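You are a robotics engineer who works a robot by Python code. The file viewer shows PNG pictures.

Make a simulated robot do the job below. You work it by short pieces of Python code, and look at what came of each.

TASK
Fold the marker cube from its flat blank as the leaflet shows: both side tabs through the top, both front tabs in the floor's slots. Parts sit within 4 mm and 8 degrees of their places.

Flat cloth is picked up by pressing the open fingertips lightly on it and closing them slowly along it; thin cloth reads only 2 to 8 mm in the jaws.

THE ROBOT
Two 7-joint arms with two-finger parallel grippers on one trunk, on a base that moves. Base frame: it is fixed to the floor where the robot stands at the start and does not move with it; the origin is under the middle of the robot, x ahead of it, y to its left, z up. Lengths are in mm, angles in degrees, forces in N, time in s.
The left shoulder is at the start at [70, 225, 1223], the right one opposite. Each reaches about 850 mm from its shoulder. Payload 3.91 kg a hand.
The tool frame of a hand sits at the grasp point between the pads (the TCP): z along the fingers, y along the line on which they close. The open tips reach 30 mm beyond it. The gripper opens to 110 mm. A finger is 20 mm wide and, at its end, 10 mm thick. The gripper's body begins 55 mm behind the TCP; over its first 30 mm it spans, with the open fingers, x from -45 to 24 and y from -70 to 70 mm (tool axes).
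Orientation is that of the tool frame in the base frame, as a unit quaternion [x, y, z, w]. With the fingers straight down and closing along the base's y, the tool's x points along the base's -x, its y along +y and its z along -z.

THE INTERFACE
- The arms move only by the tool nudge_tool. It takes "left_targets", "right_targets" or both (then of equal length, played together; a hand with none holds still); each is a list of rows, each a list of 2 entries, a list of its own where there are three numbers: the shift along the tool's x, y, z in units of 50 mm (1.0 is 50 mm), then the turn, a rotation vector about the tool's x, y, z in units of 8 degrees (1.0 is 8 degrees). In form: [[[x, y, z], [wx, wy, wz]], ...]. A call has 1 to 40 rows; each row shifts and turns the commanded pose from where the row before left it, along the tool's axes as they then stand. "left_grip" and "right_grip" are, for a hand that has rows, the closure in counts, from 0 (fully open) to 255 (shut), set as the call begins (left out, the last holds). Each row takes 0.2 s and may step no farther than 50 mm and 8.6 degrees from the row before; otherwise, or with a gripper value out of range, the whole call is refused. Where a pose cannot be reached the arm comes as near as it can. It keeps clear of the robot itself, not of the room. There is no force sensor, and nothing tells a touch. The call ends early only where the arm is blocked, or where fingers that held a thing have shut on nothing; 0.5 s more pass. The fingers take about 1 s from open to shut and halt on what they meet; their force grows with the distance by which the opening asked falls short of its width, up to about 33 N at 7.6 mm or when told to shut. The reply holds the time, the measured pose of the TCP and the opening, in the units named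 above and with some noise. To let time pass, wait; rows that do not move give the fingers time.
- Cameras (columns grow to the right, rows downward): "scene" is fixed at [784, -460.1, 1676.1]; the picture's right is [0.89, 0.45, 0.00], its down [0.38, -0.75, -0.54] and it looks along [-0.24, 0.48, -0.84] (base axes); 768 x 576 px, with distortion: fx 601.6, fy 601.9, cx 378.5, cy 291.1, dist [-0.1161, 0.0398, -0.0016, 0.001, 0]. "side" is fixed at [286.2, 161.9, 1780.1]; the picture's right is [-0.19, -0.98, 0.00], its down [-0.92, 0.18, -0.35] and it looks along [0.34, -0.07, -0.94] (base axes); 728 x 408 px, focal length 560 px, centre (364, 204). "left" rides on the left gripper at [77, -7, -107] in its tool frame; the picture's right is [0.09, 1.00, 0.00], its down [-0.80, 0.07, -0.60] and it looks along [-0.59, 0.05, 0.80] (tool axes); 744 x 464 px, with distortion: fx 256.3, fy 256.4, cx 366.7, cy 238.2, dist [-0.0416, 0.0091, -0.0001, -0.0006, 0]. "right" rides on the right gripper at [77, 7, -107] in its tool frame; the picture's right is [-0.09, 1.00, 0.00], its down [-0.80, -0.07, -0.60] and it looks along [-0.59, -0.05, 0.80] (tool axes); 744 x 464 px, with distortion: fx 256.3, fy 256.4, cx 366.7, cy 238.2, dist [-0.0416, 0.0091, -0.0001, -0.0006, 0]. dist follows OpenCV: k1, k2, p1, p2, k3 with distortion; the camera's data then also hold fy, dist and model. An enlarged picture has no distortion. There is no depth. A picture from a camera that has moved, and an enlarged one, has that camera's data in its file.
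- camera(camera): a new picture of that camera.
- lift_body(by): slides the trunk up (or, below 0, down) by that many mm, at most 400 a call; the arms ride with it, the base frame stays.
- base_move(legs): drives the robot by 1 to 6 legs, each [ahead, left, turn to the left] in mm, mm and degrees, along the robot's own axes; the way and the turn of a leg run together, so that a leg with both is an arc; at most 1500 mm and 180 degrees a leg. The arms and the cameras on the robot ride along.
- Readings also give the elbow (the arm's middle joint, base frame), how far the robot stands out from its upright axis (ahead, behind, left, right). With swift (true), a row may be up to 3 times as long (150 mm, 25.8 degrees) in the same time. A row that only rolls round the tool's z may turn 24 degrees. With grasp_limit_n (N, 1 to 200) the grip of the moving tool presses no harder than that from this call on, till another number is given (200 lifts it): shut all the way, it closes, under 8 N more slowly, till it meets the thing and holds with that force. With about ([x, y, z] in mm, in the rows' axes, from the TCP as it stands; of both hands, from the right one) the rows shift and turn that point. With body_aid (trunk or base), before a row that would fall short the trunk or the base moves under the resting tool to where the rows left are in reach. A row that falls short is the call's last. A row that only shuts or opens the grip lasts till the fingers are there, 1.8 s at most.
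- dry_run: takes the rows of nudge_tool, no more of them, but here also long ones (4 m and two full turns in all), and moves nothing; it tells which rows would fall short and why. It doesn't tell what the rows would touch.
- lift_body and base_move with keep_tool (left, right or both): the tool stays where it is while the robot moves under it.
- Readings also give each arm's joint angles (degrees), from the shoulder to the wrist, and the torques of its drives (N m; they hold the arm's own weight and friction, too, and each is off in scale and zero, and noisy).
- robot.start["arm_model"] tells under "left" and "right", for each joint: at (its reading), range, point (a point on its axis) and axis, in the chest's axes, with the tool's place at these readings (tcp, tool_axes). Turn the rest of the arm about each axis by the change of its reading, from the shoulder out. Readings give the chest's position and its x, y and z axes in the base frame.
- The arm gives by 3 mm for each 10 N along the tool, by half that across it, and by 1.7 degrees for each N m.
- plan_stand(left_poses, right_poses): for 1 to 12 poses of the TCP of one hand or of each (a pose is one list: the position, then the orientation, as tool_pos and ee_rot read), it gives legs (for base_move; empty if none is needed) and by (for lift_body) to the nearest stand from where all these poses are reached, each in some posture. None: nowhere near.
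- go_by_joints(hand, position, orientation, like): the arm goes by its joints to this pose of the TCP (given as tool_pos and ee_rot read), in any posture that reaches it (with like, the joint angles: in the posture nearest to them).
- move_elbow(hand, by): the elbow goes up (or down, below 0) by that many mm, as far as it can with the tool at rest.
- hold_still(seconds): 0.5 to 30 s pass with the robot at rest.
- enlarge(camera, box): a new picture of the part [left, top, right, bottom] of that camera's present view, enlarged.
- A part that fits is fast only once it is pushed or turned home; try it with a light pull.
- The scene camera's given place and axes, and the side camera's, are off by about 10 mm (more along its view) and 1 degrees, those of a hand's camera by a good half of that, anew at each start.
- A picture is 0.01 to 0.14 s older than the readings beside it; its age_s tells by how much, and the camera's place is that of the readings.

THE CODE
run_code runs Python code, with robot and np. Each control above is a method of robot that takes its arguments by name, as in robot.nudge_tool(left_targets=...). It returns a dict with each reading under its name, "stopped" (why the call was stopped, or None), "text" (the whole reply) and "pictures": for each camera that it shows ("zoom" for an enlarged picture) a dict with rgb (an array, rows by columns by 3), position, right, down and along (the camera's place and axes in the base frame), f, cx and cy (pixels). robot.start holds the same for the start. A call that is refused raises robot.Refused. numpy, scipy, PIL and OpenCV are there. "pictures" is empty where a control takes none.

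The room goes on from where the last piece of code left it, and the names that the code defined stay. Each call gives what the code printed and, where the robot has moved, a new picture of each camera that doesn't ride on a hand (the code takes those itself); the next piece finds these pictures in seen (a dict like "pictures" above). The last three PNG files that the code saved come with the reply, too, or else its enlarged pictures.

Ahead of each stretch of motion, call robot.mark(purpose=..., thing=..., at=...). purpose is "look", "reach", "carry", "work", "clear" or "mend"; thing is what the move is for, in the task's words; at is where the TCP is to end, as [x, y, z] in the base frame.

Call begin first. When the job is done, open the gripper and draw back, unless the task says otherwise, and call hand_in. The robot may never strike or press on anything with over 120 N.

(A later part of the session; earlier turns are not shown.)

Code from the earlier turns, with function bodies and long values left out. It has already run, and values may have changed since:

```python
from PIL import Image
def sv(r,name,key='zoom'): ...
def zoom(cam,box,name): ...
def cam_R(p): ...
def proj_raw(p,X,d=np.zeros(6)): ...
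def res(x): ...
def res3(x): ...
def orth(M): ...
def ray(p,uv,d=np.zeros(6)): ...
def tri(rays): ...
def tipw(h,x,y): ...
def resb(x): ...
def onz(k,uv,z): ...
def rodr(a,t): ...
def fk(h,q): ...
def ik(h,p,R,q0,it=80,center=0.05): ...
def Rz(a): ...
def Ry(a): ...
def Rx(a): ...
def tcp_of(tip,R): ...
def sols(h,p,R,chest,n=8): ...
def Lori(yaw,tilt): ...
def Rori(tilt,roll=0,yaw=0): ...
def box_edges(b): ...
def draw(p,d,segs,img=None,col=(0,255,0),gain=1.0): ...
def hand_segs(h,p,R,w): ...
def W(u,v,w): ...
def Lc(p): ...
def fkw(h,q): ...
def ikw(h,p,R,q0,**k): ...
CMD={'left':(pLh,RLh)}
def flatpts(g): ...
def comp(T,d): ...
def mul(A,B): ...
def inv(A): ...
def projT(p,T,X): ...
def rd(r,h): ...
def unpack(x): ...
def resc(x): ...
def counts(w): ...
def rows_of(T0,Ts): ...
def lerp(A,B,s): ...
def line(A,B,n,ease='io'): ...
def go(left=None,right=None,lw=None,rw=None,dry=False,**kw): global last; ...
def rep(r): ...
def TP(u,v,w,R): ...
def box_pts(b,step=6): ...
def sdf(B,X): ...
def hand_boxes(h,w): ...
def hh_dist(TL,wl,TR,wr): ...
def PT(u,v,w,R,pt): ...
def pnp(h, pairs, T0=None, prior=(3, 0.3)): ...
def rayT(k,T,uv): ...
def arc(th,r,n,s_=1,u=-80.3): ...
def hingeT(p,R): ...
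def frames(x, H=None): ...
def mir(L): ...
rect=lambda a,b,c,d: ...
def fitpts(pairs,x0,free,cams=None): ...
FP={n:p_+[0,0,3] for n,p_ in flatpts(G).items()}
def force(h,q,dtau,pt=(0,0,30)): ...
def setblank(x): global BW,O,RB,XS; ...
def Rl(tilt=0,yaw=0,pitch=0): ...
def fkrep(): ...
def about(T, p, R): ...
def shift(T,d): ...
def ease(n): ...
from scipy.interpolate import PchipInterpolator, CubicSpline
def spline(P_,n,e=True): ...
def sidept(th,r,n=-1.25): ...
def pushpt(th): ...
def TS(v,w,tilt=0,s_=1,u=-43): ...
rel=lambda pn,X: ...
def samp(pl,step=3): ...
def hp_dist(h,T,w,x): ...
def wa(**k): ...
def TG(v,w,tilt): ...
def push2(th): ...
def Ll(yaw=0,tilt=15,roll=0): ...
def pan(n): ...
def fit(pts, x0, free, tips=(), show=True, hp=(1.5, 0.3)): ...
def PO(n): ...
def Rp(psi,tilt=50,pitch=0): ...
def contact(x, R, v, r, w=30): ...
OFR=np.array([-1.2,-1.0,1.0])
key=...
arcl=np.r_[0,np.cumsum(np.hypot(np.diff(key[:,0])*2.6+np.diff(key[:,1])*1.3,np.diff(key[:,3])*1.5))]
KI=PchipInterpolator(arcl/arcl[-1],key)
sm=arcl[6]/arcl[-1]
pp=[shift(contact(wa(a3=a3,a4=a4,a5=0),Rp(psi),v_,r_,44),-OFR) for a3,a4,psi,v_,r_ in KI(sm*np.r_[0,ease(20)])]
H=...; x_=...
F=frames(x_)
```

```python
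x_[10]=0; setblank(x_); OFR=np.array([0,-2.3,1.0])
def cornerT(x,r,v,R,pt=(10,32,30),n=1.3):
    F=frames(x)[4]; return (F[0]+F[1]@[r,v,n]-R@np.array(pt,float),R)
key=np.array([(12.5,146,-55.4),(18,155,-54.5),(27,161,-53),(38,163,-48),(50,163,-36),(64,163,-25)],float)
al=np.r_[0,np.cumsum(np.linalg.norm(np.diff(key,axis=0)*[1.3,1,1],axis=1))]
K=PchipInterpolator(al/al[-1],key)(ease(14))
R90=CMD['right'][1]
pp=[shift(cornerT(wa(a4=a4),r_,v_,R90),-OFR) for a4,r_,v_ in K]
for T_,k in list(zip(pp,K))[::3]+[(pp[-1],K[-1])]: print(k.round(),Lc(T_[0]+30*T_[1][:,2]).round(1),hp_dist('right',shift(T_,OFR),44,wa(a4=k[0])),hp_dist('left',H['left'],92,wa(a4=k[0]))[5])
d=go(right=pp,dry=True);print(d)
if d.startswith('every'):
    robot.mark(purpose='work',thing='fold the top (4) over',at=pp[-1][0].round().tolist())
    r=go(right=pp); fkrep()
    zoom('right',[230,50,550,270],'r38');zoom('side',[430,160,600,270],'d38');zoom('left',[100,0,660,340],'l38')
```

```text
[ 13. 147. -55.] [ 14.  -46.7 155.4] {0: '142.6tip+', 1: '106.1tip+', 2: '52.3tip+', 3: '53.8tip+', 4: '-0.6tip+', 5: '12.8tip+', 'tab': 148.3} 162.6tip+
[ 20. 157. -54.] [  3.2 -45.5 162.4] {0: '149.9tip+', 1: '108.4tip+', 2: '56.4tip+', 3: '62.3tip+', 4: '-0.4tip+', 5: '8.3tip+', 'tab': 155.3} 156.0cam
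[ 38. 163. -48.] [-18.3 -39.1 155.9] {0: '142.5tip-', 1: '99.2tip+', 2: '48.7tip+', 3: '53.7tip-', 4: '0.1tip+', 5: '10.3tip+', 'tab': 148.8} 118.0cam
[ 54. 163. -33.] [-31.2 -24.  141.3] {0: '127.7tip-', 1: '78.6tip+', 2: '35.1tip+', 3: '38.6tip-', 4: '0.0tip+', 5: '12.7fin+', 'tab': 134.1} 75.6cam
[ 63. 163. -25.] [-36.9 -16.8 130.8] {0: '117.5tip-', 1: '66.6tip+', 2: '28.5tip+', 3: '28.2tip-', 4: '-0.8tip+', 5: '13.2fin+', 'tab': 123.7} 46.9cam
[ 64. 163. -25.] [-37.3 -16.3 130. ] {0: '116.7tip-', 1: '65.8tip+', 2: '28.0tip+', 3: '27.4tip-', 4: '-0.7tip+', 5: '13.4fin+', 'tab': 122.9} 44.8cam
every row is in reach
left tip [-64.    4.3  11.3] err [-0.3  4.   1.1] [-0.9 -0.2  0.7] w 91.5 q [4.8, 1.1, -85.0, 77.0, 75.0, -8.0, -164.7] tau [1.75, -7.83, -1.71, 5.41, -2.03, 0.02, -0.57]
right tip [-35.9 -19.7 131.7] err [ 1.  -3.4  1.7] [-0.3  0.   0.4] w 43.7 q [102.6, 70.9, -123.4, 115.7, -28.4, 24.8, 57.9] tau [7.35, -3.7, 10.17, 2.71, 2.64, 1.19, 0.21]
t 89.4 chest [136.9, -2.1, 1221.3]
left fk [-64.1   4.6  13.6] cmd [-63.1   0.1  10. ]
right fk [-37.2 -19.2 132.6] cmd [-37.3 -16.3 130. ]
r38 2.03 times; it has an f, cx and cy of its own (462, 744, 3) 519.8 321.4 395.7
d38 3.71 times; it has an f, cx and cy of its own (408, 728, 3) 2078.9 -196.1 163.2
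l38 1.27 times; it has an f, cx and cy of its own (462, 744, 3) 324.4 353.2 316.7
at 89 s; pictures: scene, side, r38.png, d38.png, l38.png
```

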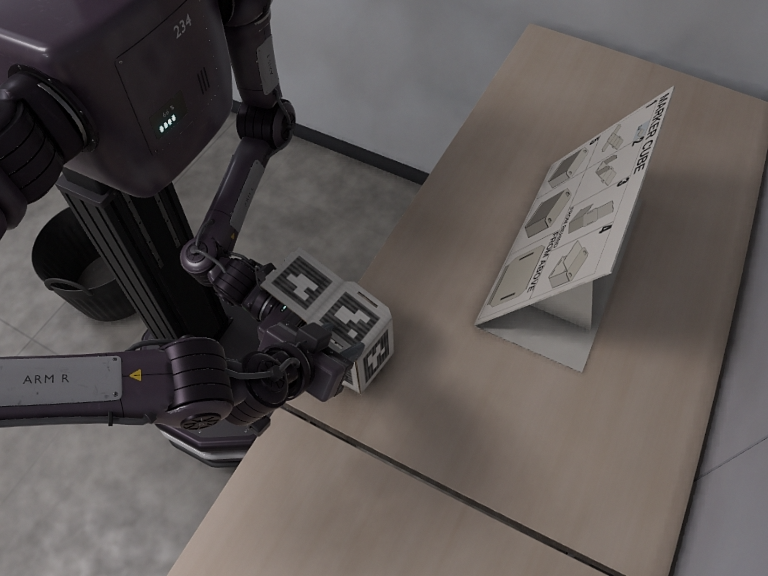

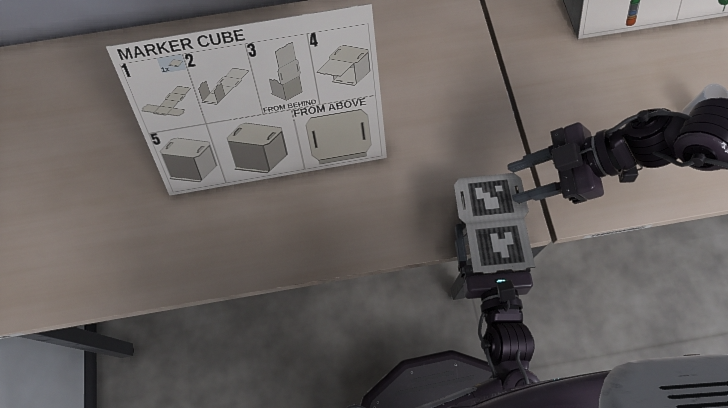

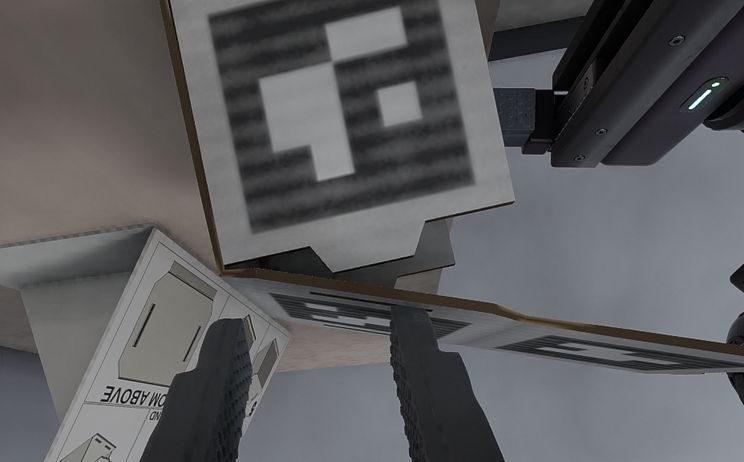

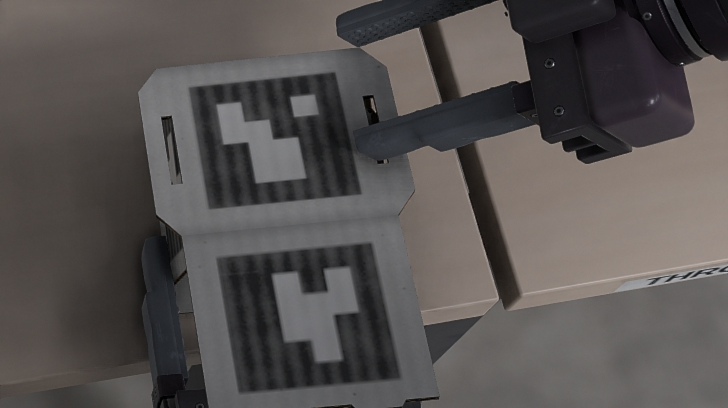

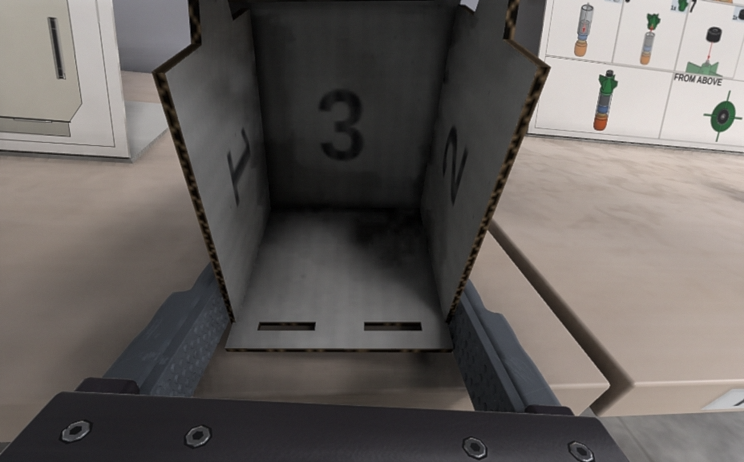

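```python
P38={'l38':{'A1f':(162,70),'A1f-':(151,71),'A2f':(541,67),'A2f-':(551,68),'T1f0':(201,42),'T2f0':(504,38),'F1':(225,348),'F2':(452,349),'G1if':(315,331),'G2if':(364,331),'G1of':(257,331),'G2of':(423,331),'G1ob':(260,322),'G2ob':(420,322)},
'd38':{'W1a-':(138,90),'W1b-':(156,213),'W2b-':(414,189),'W2a-':(386,67),'H451-':(181,236),'H452-':(399,214),'H341-':(155,69),'H342-':(360,47),'E2-':(440,396),'S1ao-':(161,117),'S1bi-':(184,183),'S1bo-':(172,185),'S2ai-':(362,96),'S2ao-':(373,95)},
'r38':{'A2f-':(514,201),'T2f0-':(425,221),'T2f-':(413,253),'T2b-':(333,270),'T2b0-':(310,245),'A2b-':(223,264),'A1f':(454,264),'W2a-':(254,277),'W2b-':(494,313)}}
x_,H,C=fit(P38,wa(a4=66),list(range(11)),tips=[('d38',(353,131),'right',(-9.6,22,30))],hp=(4,0.8))
F=frames(x_); print((H['right'][0]+H['right'][1]@[10,32,30]-F[4][0])@F[4][1],(H['right'][0]+H['right'][1]@[10,25,30]-F[4][0])@F[4][1])
print([Lc(F[0][0]+F[0][1]@PO(n)).round(1) for n in('F1','F2','B1','B2')]);print(hp_dist('left',H['left'],92,x_))
zoom('right',[340,140,464,217],'r39');zoom('side',[480,165,580,225],'d39');zoom('scene',[260,250,410,400],'s39')
```

```text
x [ 0.15  8.35 11.8  -5.61 -7.03 -5.58 96.15 89.53 90.32 69.33 -0.55]
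sd [1.2  0.87 1.83 0.36 0.47 0.14 0.26 0.24 0.19 0.38 0.9 ]
res [ 1.7  1.8 -1.  -0.9 -1.6  0.5  1.7 -0.4 -0.3  0.2 -0.3  0.3 -1.3 -0.
  2.8 -0.3  0.  -0.2  0.4 -0.1 -0.6 -0.4  0.3  0.1 -1.4 -0.5  1.8 -0.1
  0.   1.9  1.   1.6  1.   0.6 -0.  -0.4  1.7 -0.8 -1.3  0.5  0.8 -0.6
 -0.5  0.5 -0.3 -0.1 -0.3 -0.7 -1.2  0.1 -0.4 -0.8  0.1 -0.   0.3 -0.2
  0.2 -0.6  0.1 -1.3  0.1  1.3 -0.5  1.5 -0.5 -0.3  0.3 -0.7  0.1  0.3
  0.7  0.5 -1.   0.  -0.3 -0.3]
left true tip [-63.73   4.69  12.6 ] true-cmd [-0.62  4.59  2.6 ] [-0.46  0.25  0.54]
right true tip [-36.57 -20.95 131.4 ] true-cmd [ 0.69 -4.62  1.36] [-0.05 -0.08  0.96]
[150.99103681 -42.83283002   2.79762695] [144.1745438  -42.79891319   1.20568703]
[array([-97.5,  48.4,   1.1]), array([-96.5, -40.7,   9.2]), array([-0. , 51.8, 13.4]), array([  1.1, -39.4,  21.8])]
{0: '0.0fin+', 1: '0.2tip-', 2: '0.3tip+', 3: '61.5tip-', 4: '85.4cam', 5: '19.6cam', 'tab': 2.0}
r39 5.91 times; it has an f, cx and cy of its own (462, 744, 3) 1514.2 160.2 587.0
d39 6.80 times; it has an f, cx and cy of its own (408, 728, 3) 3811.3 -764.8 265.2
s39 3.81 times; it has an f, cx and cy of its own (576, 768, 3) 2292.4 551.5 157.2
at 89 s; pictures: r39.png, d39.png, s39.png
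```

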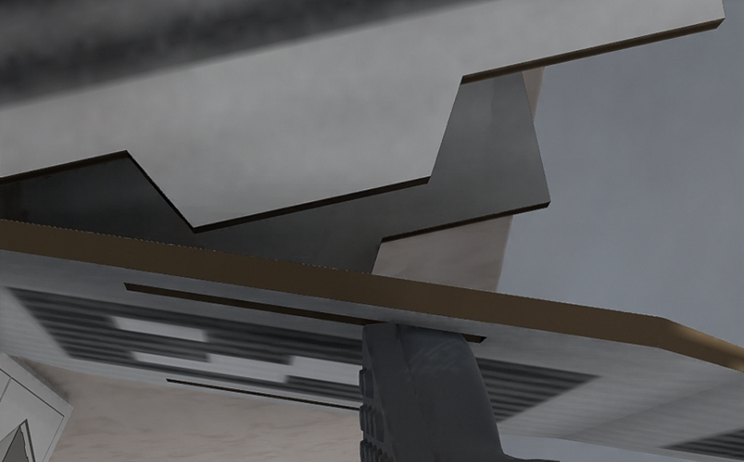

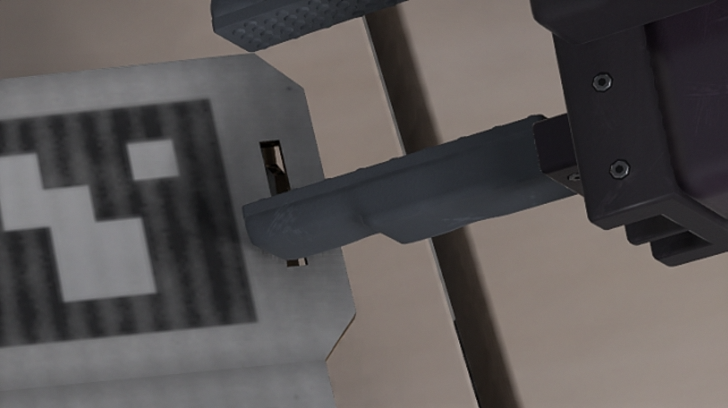

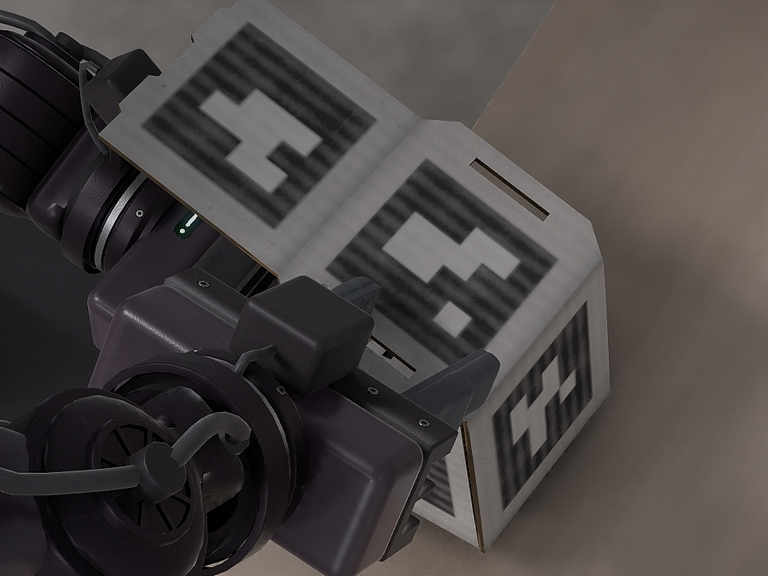

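```python
xf=np.array([-0.5,3.3,0,0,0,-6.5,90,90,90,70,0.]); setblank(xf); OFR=np.array([0.3,-2.5,1.0])
T=shift(cornerT(xf,145.2,-43.5,R90,pt=(10,26,30),n=1.4),-OFR)
print(Lc(T[0]+30*T[1][:,2]),Lc(CMD['right'][0]+30*R90[:,2]))
pp=line(CMD['right'],T,6,'o')
robot.mark(purpose='mend',thing='set the box flat again',at=T[0].round().tolist())
r=go(left=[CMD['left']],lw=109,right=pp); fkrep()
zoom('right',[230,30,570,270],'r40');zoom('side',[430,160,600,270],'d40');zoom('left',[100,0,660,340],'l40')
```

```text
[-23.73595031 -34.61553683 116.47826752] [-38.14339159 -16.37551881 130.04096039]
left tip [-64.4  -0.5  10.2] err [-0.4 -0.4  0.4] [ 0.1  0.4 -0.2] w 106.6 q [4.9, 1.3, -85.2, 77.4, 74.3, -8.6, -165.7] tau [4.08, -7.29, 0.79, 7.47, 0.3, 0.96, -0.12]
right tip [-22.7 -35.6 118. ] err [ 1.  -1.1  1.5] [0.1 0.1 0.1] w 44.0 q [100.7, 70.7, -123.8, 111.6, -27.3, 27.4, 55.3] tau [8.61, -0.78, 10.34, 0.21, 1.44, 0.3, -0.11]
t 91.2 chest [137.6, -2.7, 1223.6]
left fk [-65.7   1.1  12.2] cmd [-64.    0.1  10. ]
right fk [-24.1 -35.1 119.3] cmd [-23.7 -34.6 116.5]
r40 1.85 times; it has an f, cx and cy of its own (462, 744, 3) 474.1 305.9 401.4
d40 3.71 times; it has an f, cx and cy of its own (408, 728, 3) 2078.9 -196.1 163.2
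l40 1.27 times; it has an f, cx and cy of its own (462, 744, 3) 324.4 353.2 316.7
at 91 s; pictures: scene, side, r40.png, d40.png, l40.png
```

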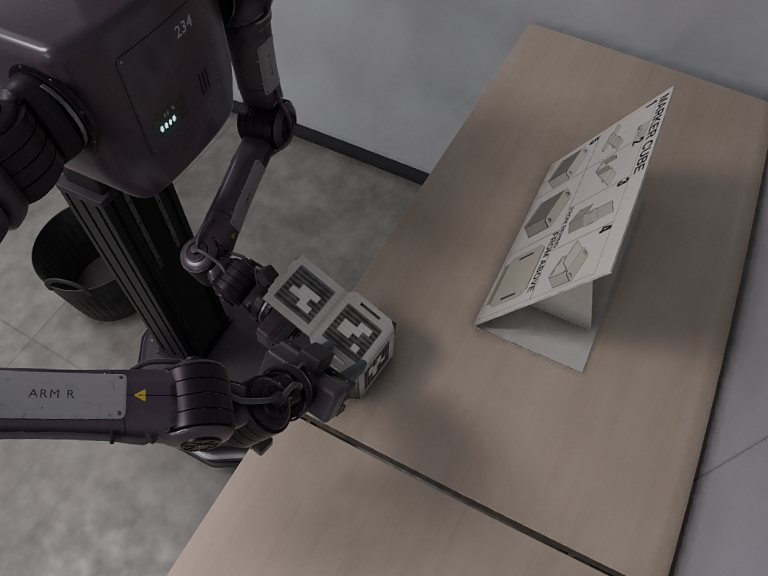

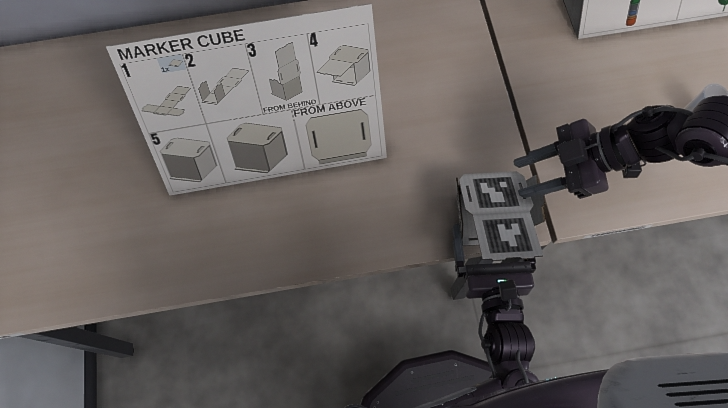

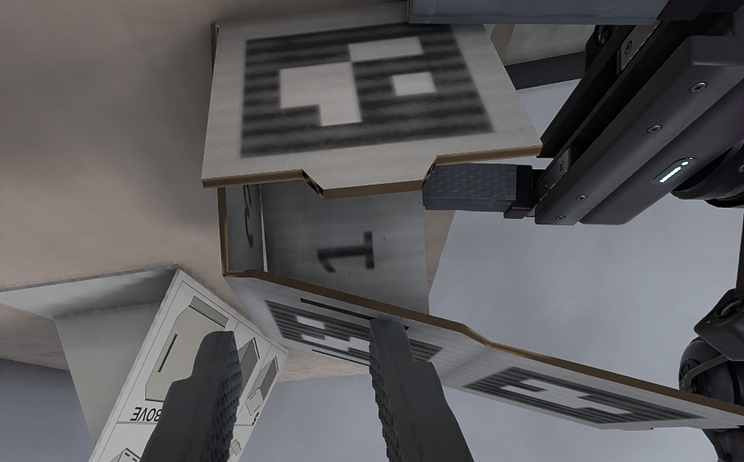

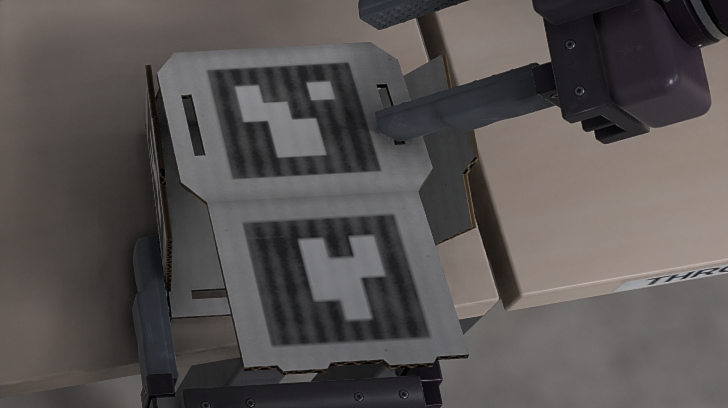

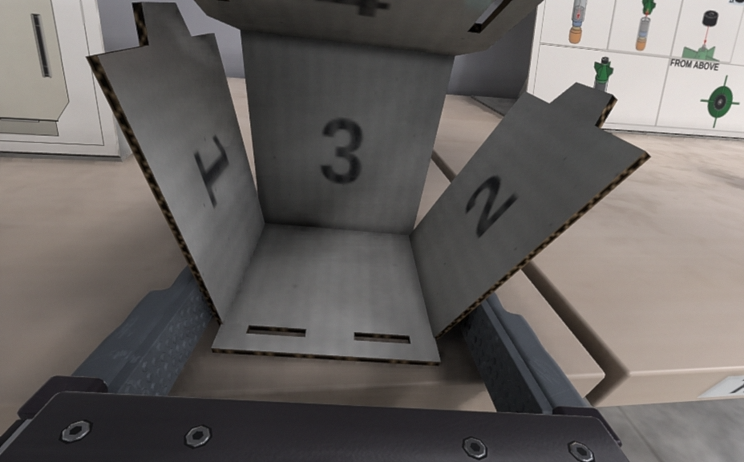

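```python
P40={'l40':{'A1f':(97,55),'A1f-':(86,57),'A2f':(645,151),'A2f-':(652,156),'T1f':(141,1),'T1b':(177,3),'A1b':(214,33),'T2f':(612,95),'T2b':(577,82),'A2b':(525,92),'F1':(211,348),'F2':(441,361),'G1if':(306,336),'G2if':(353,340),'G1of':(245,333),'G2of':(411,343),'H342':(454,55),'W2a':(490,47)},
'd40':{'W1a-':(158,72),'W1b-':(181,181),'W2b-':(433,167),'W2a-':(398,61),'H451-':(207,203),'H452-':(420,192),'H341-':(174,53),'H342-':(371,42),'E2-':(468,355),'E1-':(244,368),'S1ao-':(182,96),'S1bi-':(205,156),'S2ai-':(376,86),'S2ao-':(387,85)},
'r40':{'A2f-':(542,143),'T2f0-':(435,156),'T2f-':(422,179),'T2b-':(323,190),'T2b0-':(302,169),'A2b-':(201,179),'W2a-':(260,277),'W2b-':(464,331),'H342-':(222,274)}}
x_,H,C=fit(P40,wa(a1=75,a2=65),list(range(11)),tips=[('d40',(375,112),'right',(-9.6,22,30))],hp=(2,0.4))
F=frames(x_); print((H['right'][0]+H['right'][1]@[10,32,30]-F[4][0])@F[4][1],(H['right'][0]+H['right'][1]@[10,25,30]-F[4][0])@F[4][1])
print([Lc(F[0][0]+F[0][1]@PO(n)).round(1) for n in('F1','F2','B1','B2')]);print(hp_dist('left',H['left'],106.6,x_))
```

```text
x [-1.5   7.39  0.53  0.68 -0.51 -6.6  81.2  64.72 89.66 70.18 -0.5 ]
sd [0.73 0.59 1.15 0.23 0.29 0.11 0.25 0.21 0.24 0.46 0.64]
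res [ 0.1  0.5 -0.6 -0.6  0.4 -0.  -1.   0.6  0.8  0.5 -1.  -0.8  0.9 -0.2
  0.5 -1.3 -0.8 -0.7 -0.  -1.3 -0.2 -1.2  0.2  0.6 -0.8  0.7  1.1 -0.
  0.8 -0.3  0.1  0.8  2.   0.9 -1.5  1.9 -0.2  1.2  0.2  2.3 -0.7  2.9
 -0.  -0.5  0.4 -0.4 -3.1 -0.6  0.4  0.1  0.5  0.7 -0.3  0.4  0.3 -0.5
 -1.  -0.4  0.4 -0.   0.4 -0.7  0.2 -0.3 -0.2  0.5  1.8 -1.5 -0.6  0.4
  0.4 -0.6 -0.6 -0.5 -0.1 -0.  -4.9  0.1 -0.3  0.5  3.5  4.  -0.  -1.5]
left true tip [-64.97   0.12  10.4 ] true-cmd [-1.    0.03  0.4 ] [-0.04 -0.   -0.2 ]
right true tip [-23.65 -36.3  117.55] true-cmd [ 0.09 -1.69  1.07] [ 0.18 -0.06  0.13]
[149.2650888  -45.33977839   2.89795758] [142.67657647 -45.32252792   0.53338411]
[array([-99.7,  48.8,   0.9]), array([-99.9, -40.7,  -0.2]), array([-1.4, 49.7,  1.7]), array([ -1.5, -41.9,   0.6])]
{0: '3.5fin-', 1: '0.6tip-', 2: '0.3fin+', 3: '62.5tip-', 4: '87.0tip+', 5: '32.9cam', 'tab': -0.2}
at 91 s; pictures: none, as the robot has not moved
```

```python
x_[2:5]=0; setblank(x_)
T=shift(CMD['left'],[-0.5,3.6,-0.1])
robot.mark(purpose='work',thing='hold both sides upright',at=T[0].round().tolist())
r=go(left=line(CMD['left'],T,4)+[T]*5,lw=0,grasp_limit_n=7.5); fkrep()
zoom('left',[200,0,400,125],'l41');zoom('left',[400,20,600,145],'l42');zoom('left',[260,200,490,320],'l43')
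```

```text
left tip [-64.   -2.1  10.2] err [-1.2 -1.4  0.2] [ 0.  -0.2 -0.3] w 92.7 q [4.9, 1.7, -85.3, 77.4, 74.3, -8.2, -165.3] tau [2.46, -5.72, 1.16, 6.26, 0.94, 0.46, -0.02]
right tip [-21.1 -39.3 118. ] err [ 0.9 -1.   1.4] [ 0.3  0.1 -0.2] w 44.0 q [100.7, 70.7, -123.8, 111.6, -27.3, 27.4, 55.4] tau [8.36, -0.77, 9.8, -0.05, 1.2, 0.27, -0.15]
t 94.0 chest [137.5, -3.0, 1223.6]
left fk [-64.9  -0.8  11.3] cmd [-63.   -0.3   9.9]
right fk [-22.6 -39.  119.3] cmd [-22.2 -38.5 116.5]
l41 3.46 times; it has an f, cx and cy of its own (462, 744, 3) 885.7 611.7 856.2
l42 3.43 times; it has an f, cx and cy of its own (462, 744, 3) 878.3 -104.8 782.9
l43 3.19 times; it has an f, cx and cy of its own (462, 744, 3) 818.6 344.2 160.0
at 94 s; pictures: scene, side, l41.png, l42.png, l43.png
```

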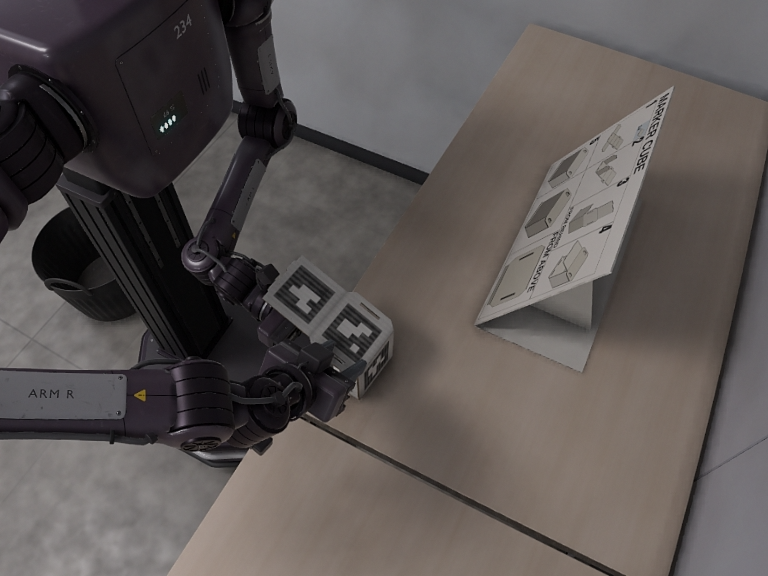

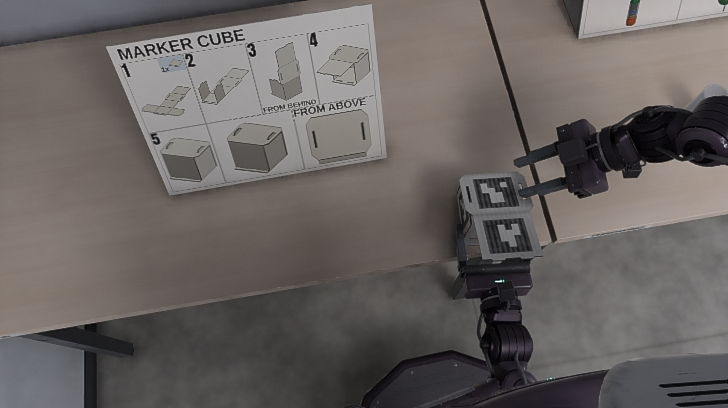

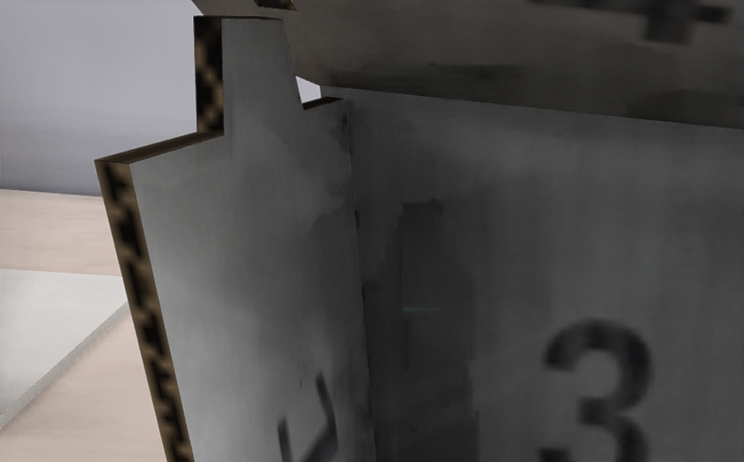

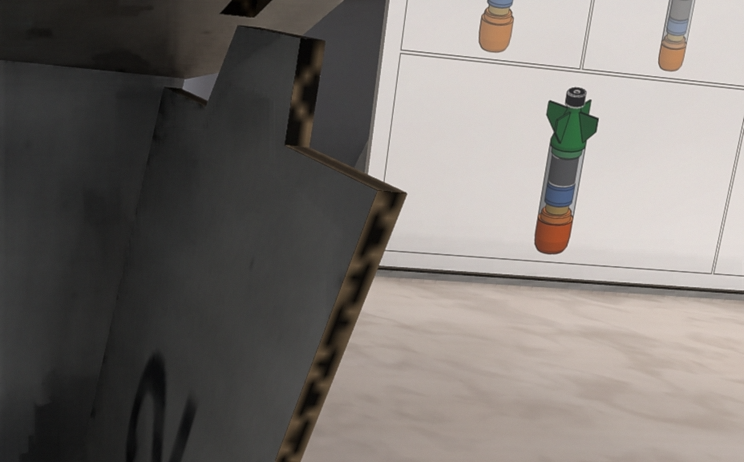

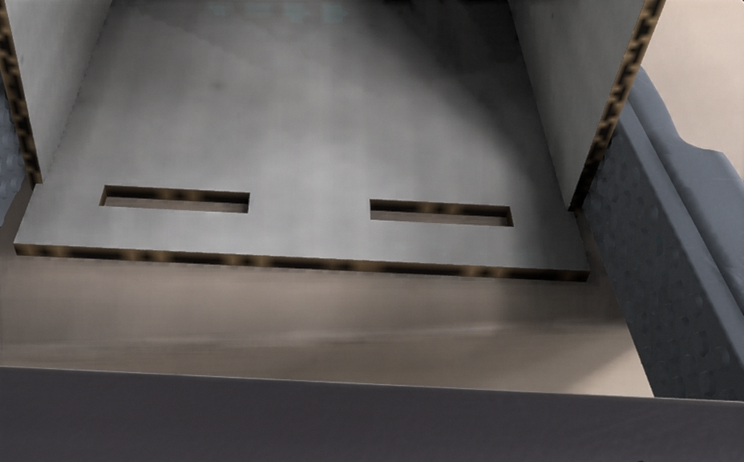

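```python
zoom('right',[300,100,500,225],'r41');zoom('side',[430,160,600,270],'d41')
P41={'l41':{'A1f':(128,163),'A1f-':(93,160),'T1f':(221,18),'T1f-':(193,16),'T1f0':(224,135),'T1b':(282,19),'T1b0':(303,109),'A1b':(345,98),'H341':(321,86)},
'l42':{'A2f':(377,190),'A2f-':(407,193),'T2f':(300,38),'T2f-':(325,40),'T2f0':(285,145),'T2b':(236,26),'T2b0':(207,104),'A2b':(164,88),'H342':(184,80)},
'l43':{'F1':(13,243),'F2':(590,271),'G1of':(98,206),'G1ob':(104,185),'G1ib':(250,192),'G1if':(248,214),'G2ib':(370,199),'G2if':(370,219),'G2ob':(510,206),'G2of':(514,227)}}
x_,H,C=fit(P41,wa(a1=90,a2=90),[3,6,7,8])
```

```text
r41 3.61 times; it has an f, cx and cy of its own (462, 744, 3) 924.8 247.8 509.4
d41 3.71 times; it has an f, cx and cy of its own (408, 728, 3) 2078.9 -196.1 163.2
x [-1.5   7.39  0.   -0.11  0.   -6.6  90.81 90.53 90.16 70.18 -0.5 ]
sd [0.31 0.05 0.06 0.32]
res [-1.   0.5  0.1 -0.4  0.2  0.3  0.7 -1.2 -1.   0.2  0.5 -0.   0.2  2.6
 -0.2  1.4 -0.1 -0.6  0.7  0.6  0.1  0.1 -0.1 -0.4 -0.6 -0.  -0.1  1.
  1.5 -0.8 -1.5  3.8 -0.3 -0.3  0.4 -1.  -1.6 -0.9  2.3 -0.6 -0.1 -0.5
  0.1 -0.4 -0.3  0.3 -0.6 -0.8 -0.1 -0.3  0.7  0.5  0.2  0.1  0.5 -0.1]
left true tip [-63.33  -0.12  10.2 ] true-cmd [-0.32  0.17  0.3 ] [-0.04 -0.11 -0.69]
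right true tip [-22.21 -38.52 116.48] true-cmd [ 0.  0. -0.] [0. 0. 0.]
at 94 s; pictures: r41.png, d41.png
```

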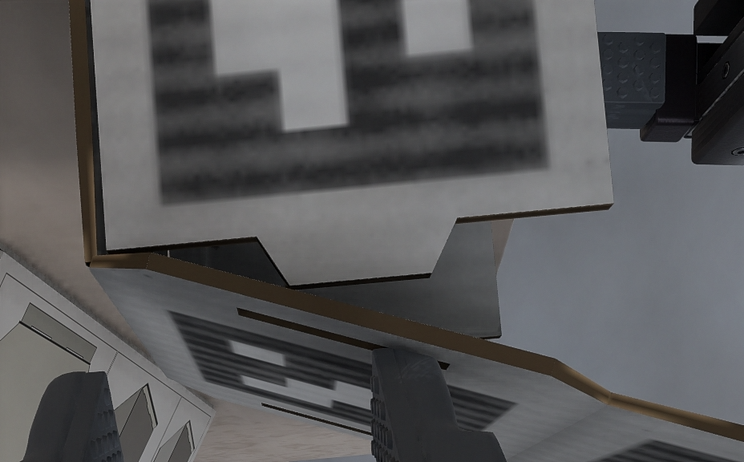

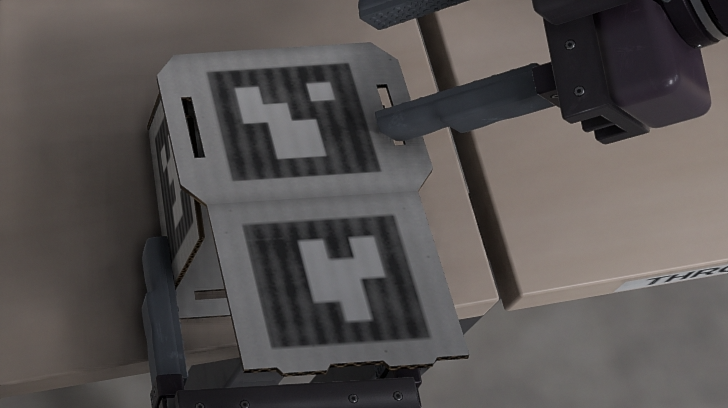

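```python
def zb(cam,box,name,gain=2.0):
    p=zoom(cam,box,name); Image.fromarray((255*(p['rgb']/255.)**(1/gain)).astype(np.uint8)).save(name+'.png')
zb('left',[235,0,335,50],'l44',1.6);zb('left',[425,0,525,60],'l45',1.6)
```

```text
l44 7.14 times; it has an f, cx and cy of its own (462, 744, 3) 1829.2 974.1 1787.0
l45 6.98 times; it has an f, cx and cy of its own (462, 744, 3) 1788.8 -412.7 1731.1
at 94 s; pictures: l44.png, l45.png
```

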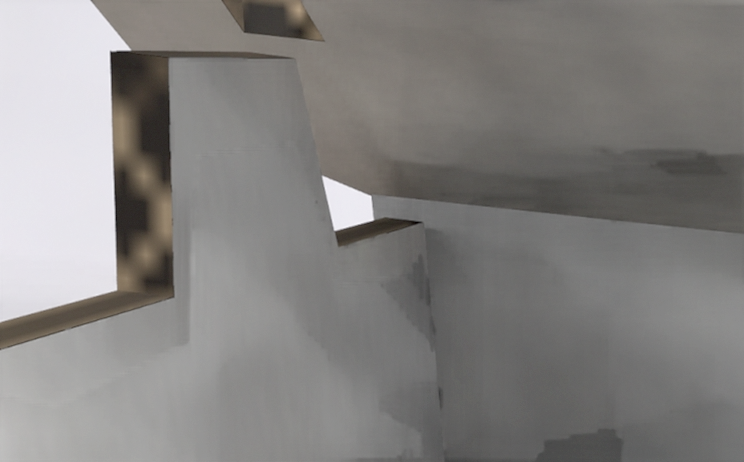

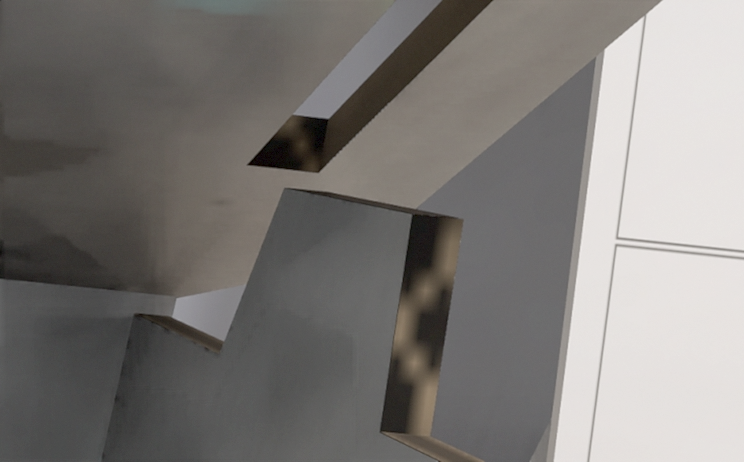

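```python
P41.update({'l44':{'S1ao':(244,33),'S1ai':(326,41),'T1f-':(110,51),'T1f':(168,57),'T1b':(296,58),'T1f0':(175,297),'T1b0':(338,247),'A1b':(424,222),'H341':(371,195)},
'l45':{'S2ai':(246,165),'S2ao':(320,172),'T2b':(283,188),'T2f':(412,214),'T2f-':(463,219),'T2f0':(380,432),'T2b0':(220,353),'A2b':(133,314),'H342':(175,296)},
'r41':{'A2f-':(613,203),'T2f0-':(457,218),'T2f-':(431,273),'T2b-':(287,285),'T2b0-':(257,236),'A2b-':(105,249),'W2a-':(147,268),'W2b-':(550,369),'H342-':(87,265),'S2ao-':(236,309),'S2bo-':(449,363)},
'd41':{'W1a-':(157,74),'W1b-':(182,183),'W2b-':(433,167),'W2a-':(398,61),'H451-':(208,205),'H452-':(420,192),'H341-':(173,55),'H342-':(371,42),'E2-':(469,355),'E1-':(245,370),'S1ao-':(181,98),'S1bi-':(206,157),'S2ai-':(376,86),'S2ao-':(387,85)}})
x_,H,C=fit(P41,x_,list(range(11)),tips=[('d41',(375,112),'right',(-9.6,22,30))])
F=frames(x_)
loc=lambda k,X:(X-F[k][0])@F[k][1]
for n in('T1f','T2f'): print(n,loc(0,F[pan(n)][0]+F[pan(n)][1]@FP[n]))
print([loc(4,H['right'][0]+H['right'][1]@[10,y,30]).round(1) for y in(22,25,32)])
print(hp_dist('left',H['left'],92.7,np.r_[x_[:9],90,-.6]),[hp_dist('left',H['left'],92.7,np.r_[x_[:9],a,-.6])[5] for a in(76,78,80,82,84,86)])
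```

```text
x [-3.02  6.34  0.03  0.27  0.29 -6.15 90.82 90.52 89.37 71.8  -1.06]
sd [0.57 0.61 1.05 0.25 0.22 0.11 0.03 0.04 0.08 0.11 0.53]
res [-0.6  0.6  0.5 -0.3  0.6  0.5  1.  -1.  -0.7  0.3  0.8  0.1  0.4  2.7
  0.   1.4  1.9 -0.9  0.6  0.4  0.  -0.  -0.1 -0.5 -0.6 -0.1 -0.1  0.8
  1.6 -0.9 -1.4  3.7 -0.2 -0.4 -1.6 -1.8 -1.5 -1.1  2.3 -0.8  0.  -0.7
  0.2 -0.6 -0.3  0.1 -0.6 -1.  -0.1 -0.5  0.7  0.3  0.1 -0.1  0.5 -0.3
 -0.6 -1.2 -1.6 -0.4  1.5 -1.4  0.4 -0.1 -1.3  0.1 -3.1  1.2 -0.5  2.4
 -0.7  2.1  6.6 -0.5  2.5 -0.2  0.9  0.7  1.6 -0.2 -0.5 -0.9 -1.6 -1.2
  0.9  1.6 -0.6  3.   1.3  1.1 -2.7 -0.2  0.5  1.7  0.4  0.1 -1.2  0.3
  1.6  0.  -1.4 -0.5  0.6 -0.6 -3.1  0.7  1.6  0.1  0.1  6.  -0.7 -3.4
 -0.2 -4.5  0.7  0.9 -0.4  2.8 -0.6  2.9 -0.3 -1.2 -0.1  0.1 -2.9 -0.2
  1.2 -0.5  0.2  0.1 -0.3  0.4  0.7 -0.4 -0.  -0.6 -0.3  1.1  0.2 -0.9
 -0.1 -0.6  0.3 -0.6]
left true tip [-64.71  -1.55  10.34] true-cmd [-1.7  -1.26  0.44] [ 0.33  0.21 -0.23]
right true tip [-22.21 -40.62 116.64] true-cmd [-0.   -2.09  0.17] [-0.04  0.04  0.08]
T1f [-54.75196974  41.95630233  97.46222772]
T2f [-54.75196974 -42.4589875   97.47530041]
[array([140.5, -45.4,  -0.6]), array([143.4, -45.4,   0.4]), array([150. , -45.3,   2.6])]
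{0: '0.3fin+', 1: '0.4tip-', 2: '0.5tip+', 3: '62.2tip-', 4: '65.3fin-', 5: '8.9cam', 'tab': -0.6} ['18.1cam', '12.8cam', '9.0cam', '8.1cam', '7.9cam', '8.1cam']
at 94 s; pictures: none, as the robot has not moved
```

```python
setblank(x_)
robot.mark(purpose='work',thing='line both side tabs up with the slots',at=CMD['left'][0].round().tolist())
r=go(left=[CMD['left']]*3,grasp_limit_n=5.5)
zb('left',[235,0,335,50],'l46',1.6);zb('left',[425,0,525,60],'l47',1.6)
```

```text
left tip [-62.6  -0.7  10.2] err [-1.2 -1.4  0.2] [ 0.  -0.2 -0.3] w 92.7 q [4.9, 1.7, -85.3, 77.4, 74.4, -8.1, -165.3] tau [2.47, -5.85, 1.21, 6.19, 0.93, 0.43, -0.02]
right tip [-20.  -38.3 118. ] err [ 1.  -1.   1.4] [ 0.2  0.1 -0. ] w 44.0 q [100.7, 70.7, -123.8, 111.6, -27.3, 27.4, 55.4] tau [8.68, -1.17, 10.31, -0.27, 1.2, 0.23, -0.19]
t 94.7 chest [137.5, -3.0, 1223.6]
l46 7.14 times; it has an f, cx and cy of its own (462, 744, 3) 1829.2 974.1 1787.0
l47 6.98 times; it has an f, cx and cy of its own (462, 744, 3) 1788.8 -412.7 1731.1
at 95 s; pictures: scene, side, l46.png, l47.png
```

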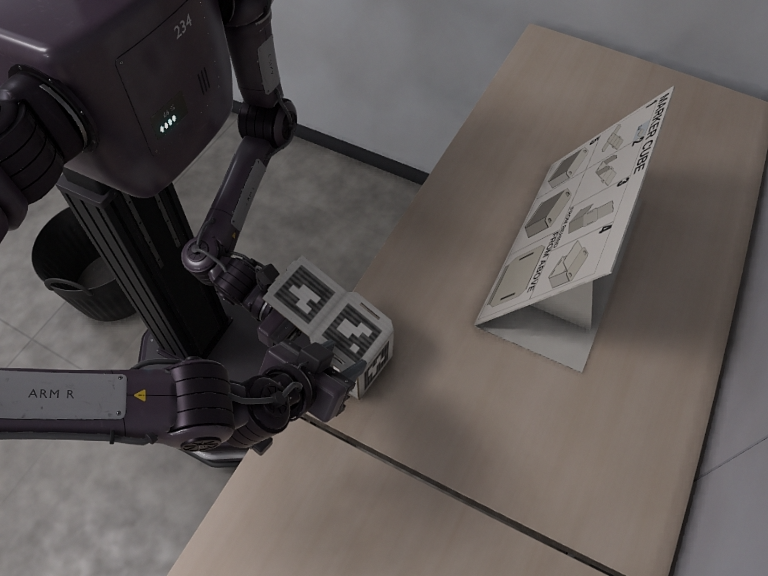

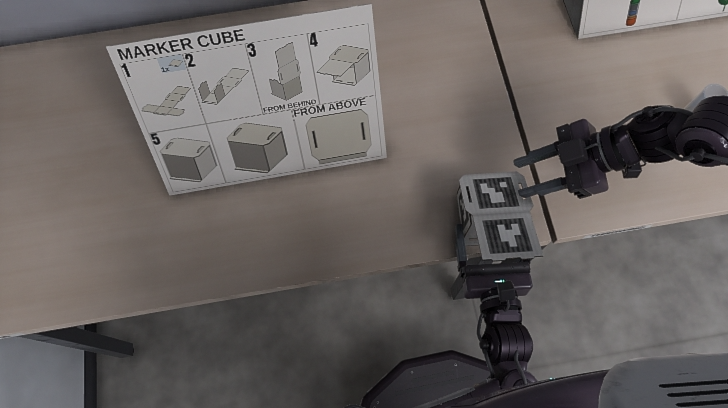

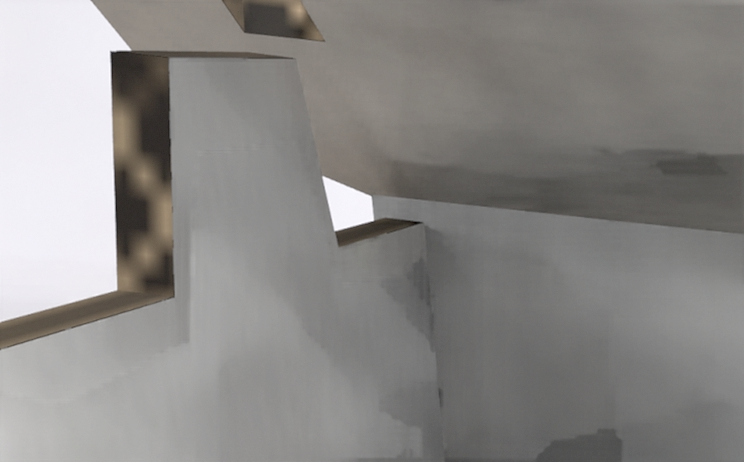

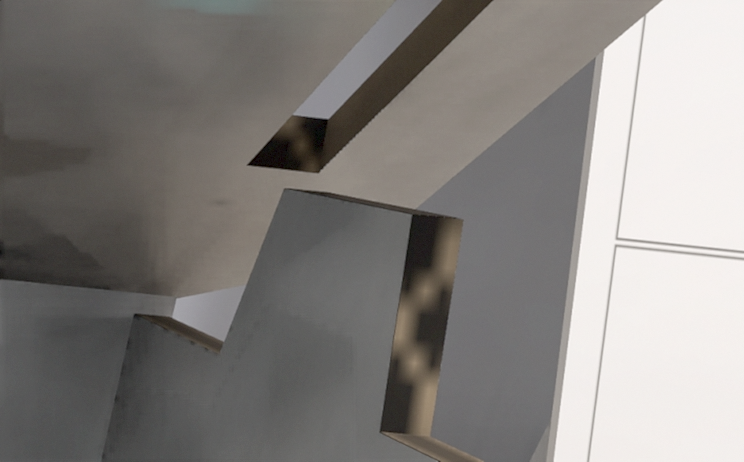

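```python
r=go(left=[CMD['left']],lw=92.75,grasp_limit_n=200)
zb('left',[235,0,335,50],'l46',1.6);zb('left',[425,0,525,60],'l47',1.6)
```

```text
left tip [-62.7  -0.7  10.2] err [-1.3 -1.4  0.2] [ 0.  -0.2 -0.3] w 92.7 q [4.9, 1.7, -85.3, 77.4, 74.4, -8.1, -165.3] tau [2.38, -5.66, 1.22, 6.25, 0.94, 0.44, -0.03]
right tip [-20.  -38.3 118. ] err [ 1.  -1.   1.4] [ 0.2  0.1 -0. ] w 44.0 q [100.7, 70.7, -123.8, 111.6, -27.3, 27.4, 55.4] tau [8.58, -0.95, 9.91, 0.05, 1.23, 0.24, -0.19]
t 95.1 chest [137.5, -3.0, 1223.6]
l46 7.14 times; it has an f, cx and cy of its own (462, 744, 3) 1829.2 974.1 1787.0
l47 6.98 times; it has an f, cx and cy of its own (462, 744, 3) 1788.8 -412.7 1731.1
at 95 s; pictures: scene, side, l46.png, l47.png
```

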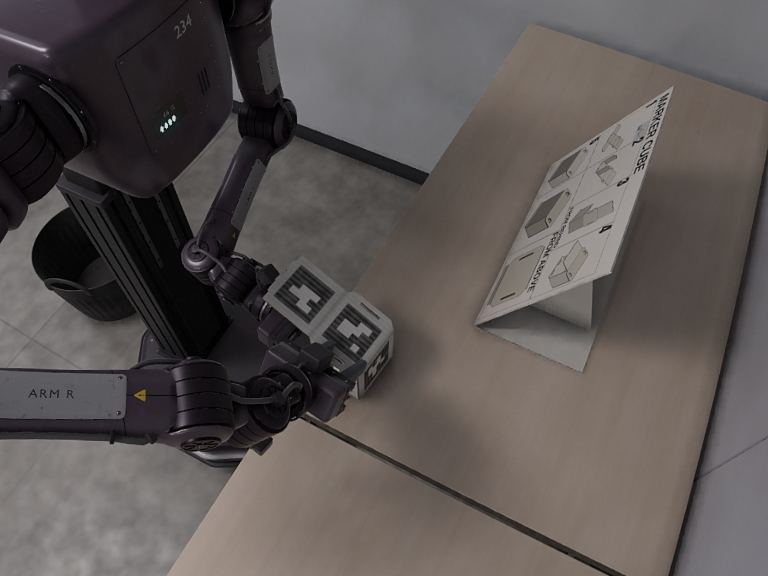

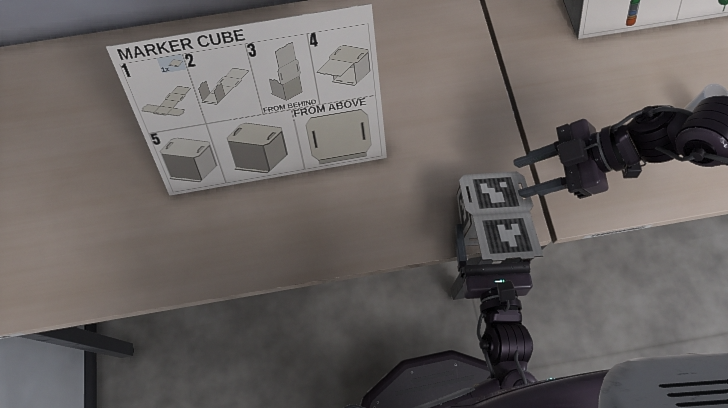

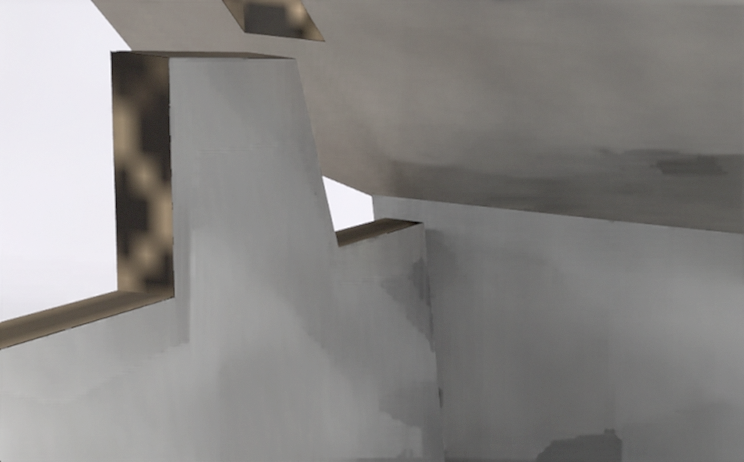

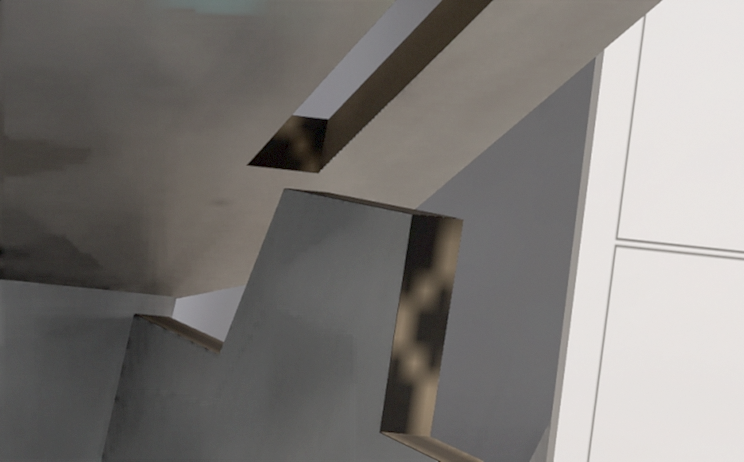

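```python
r=robot.hold_still(seconds=0.7); last=r; rep(r)
zb('left',[235,0,335,50],'l46',1.6);zb('left',[425,0,525,60],'l47',1.6)
```

```text
left tip [-62.7  -0.6  10.2] err [-1.3 -1.3  0.2] [ 0.  -0.2 -0.3] w 92.7 q [4.9, 1.7, -85.3, 77.4, 74.4, -8.1, -165.3] tau [2.27, -5.8, 1.07, 6.28, 0.92, 0.45, 0.0]
right tip [-20.  -38.3 118. ] err [ 1.  -1.   1.4] [ 0.2  0.1 -0. ] w 44.0 q [100.7, 70.6, -123.8, 111.6, -27.3, 27.4, 55.4] tau [8.23, -0.75, 9.73, -0.05, 1.2, 0.31, -0.13]
t 95.8 chest [137.5, -3.0, 1223.6]
l46 7.14 times; it has an f, cx and cy of its own (462, 744, 3) 1829.2 974.1 1787.0
l47 6.98 times; it has an f, cx and cy of its own (462, 744, 3) 1788.8 -412.7 1731.1
at 96 s; pictures: scene, side, l46.png, l47.png
```

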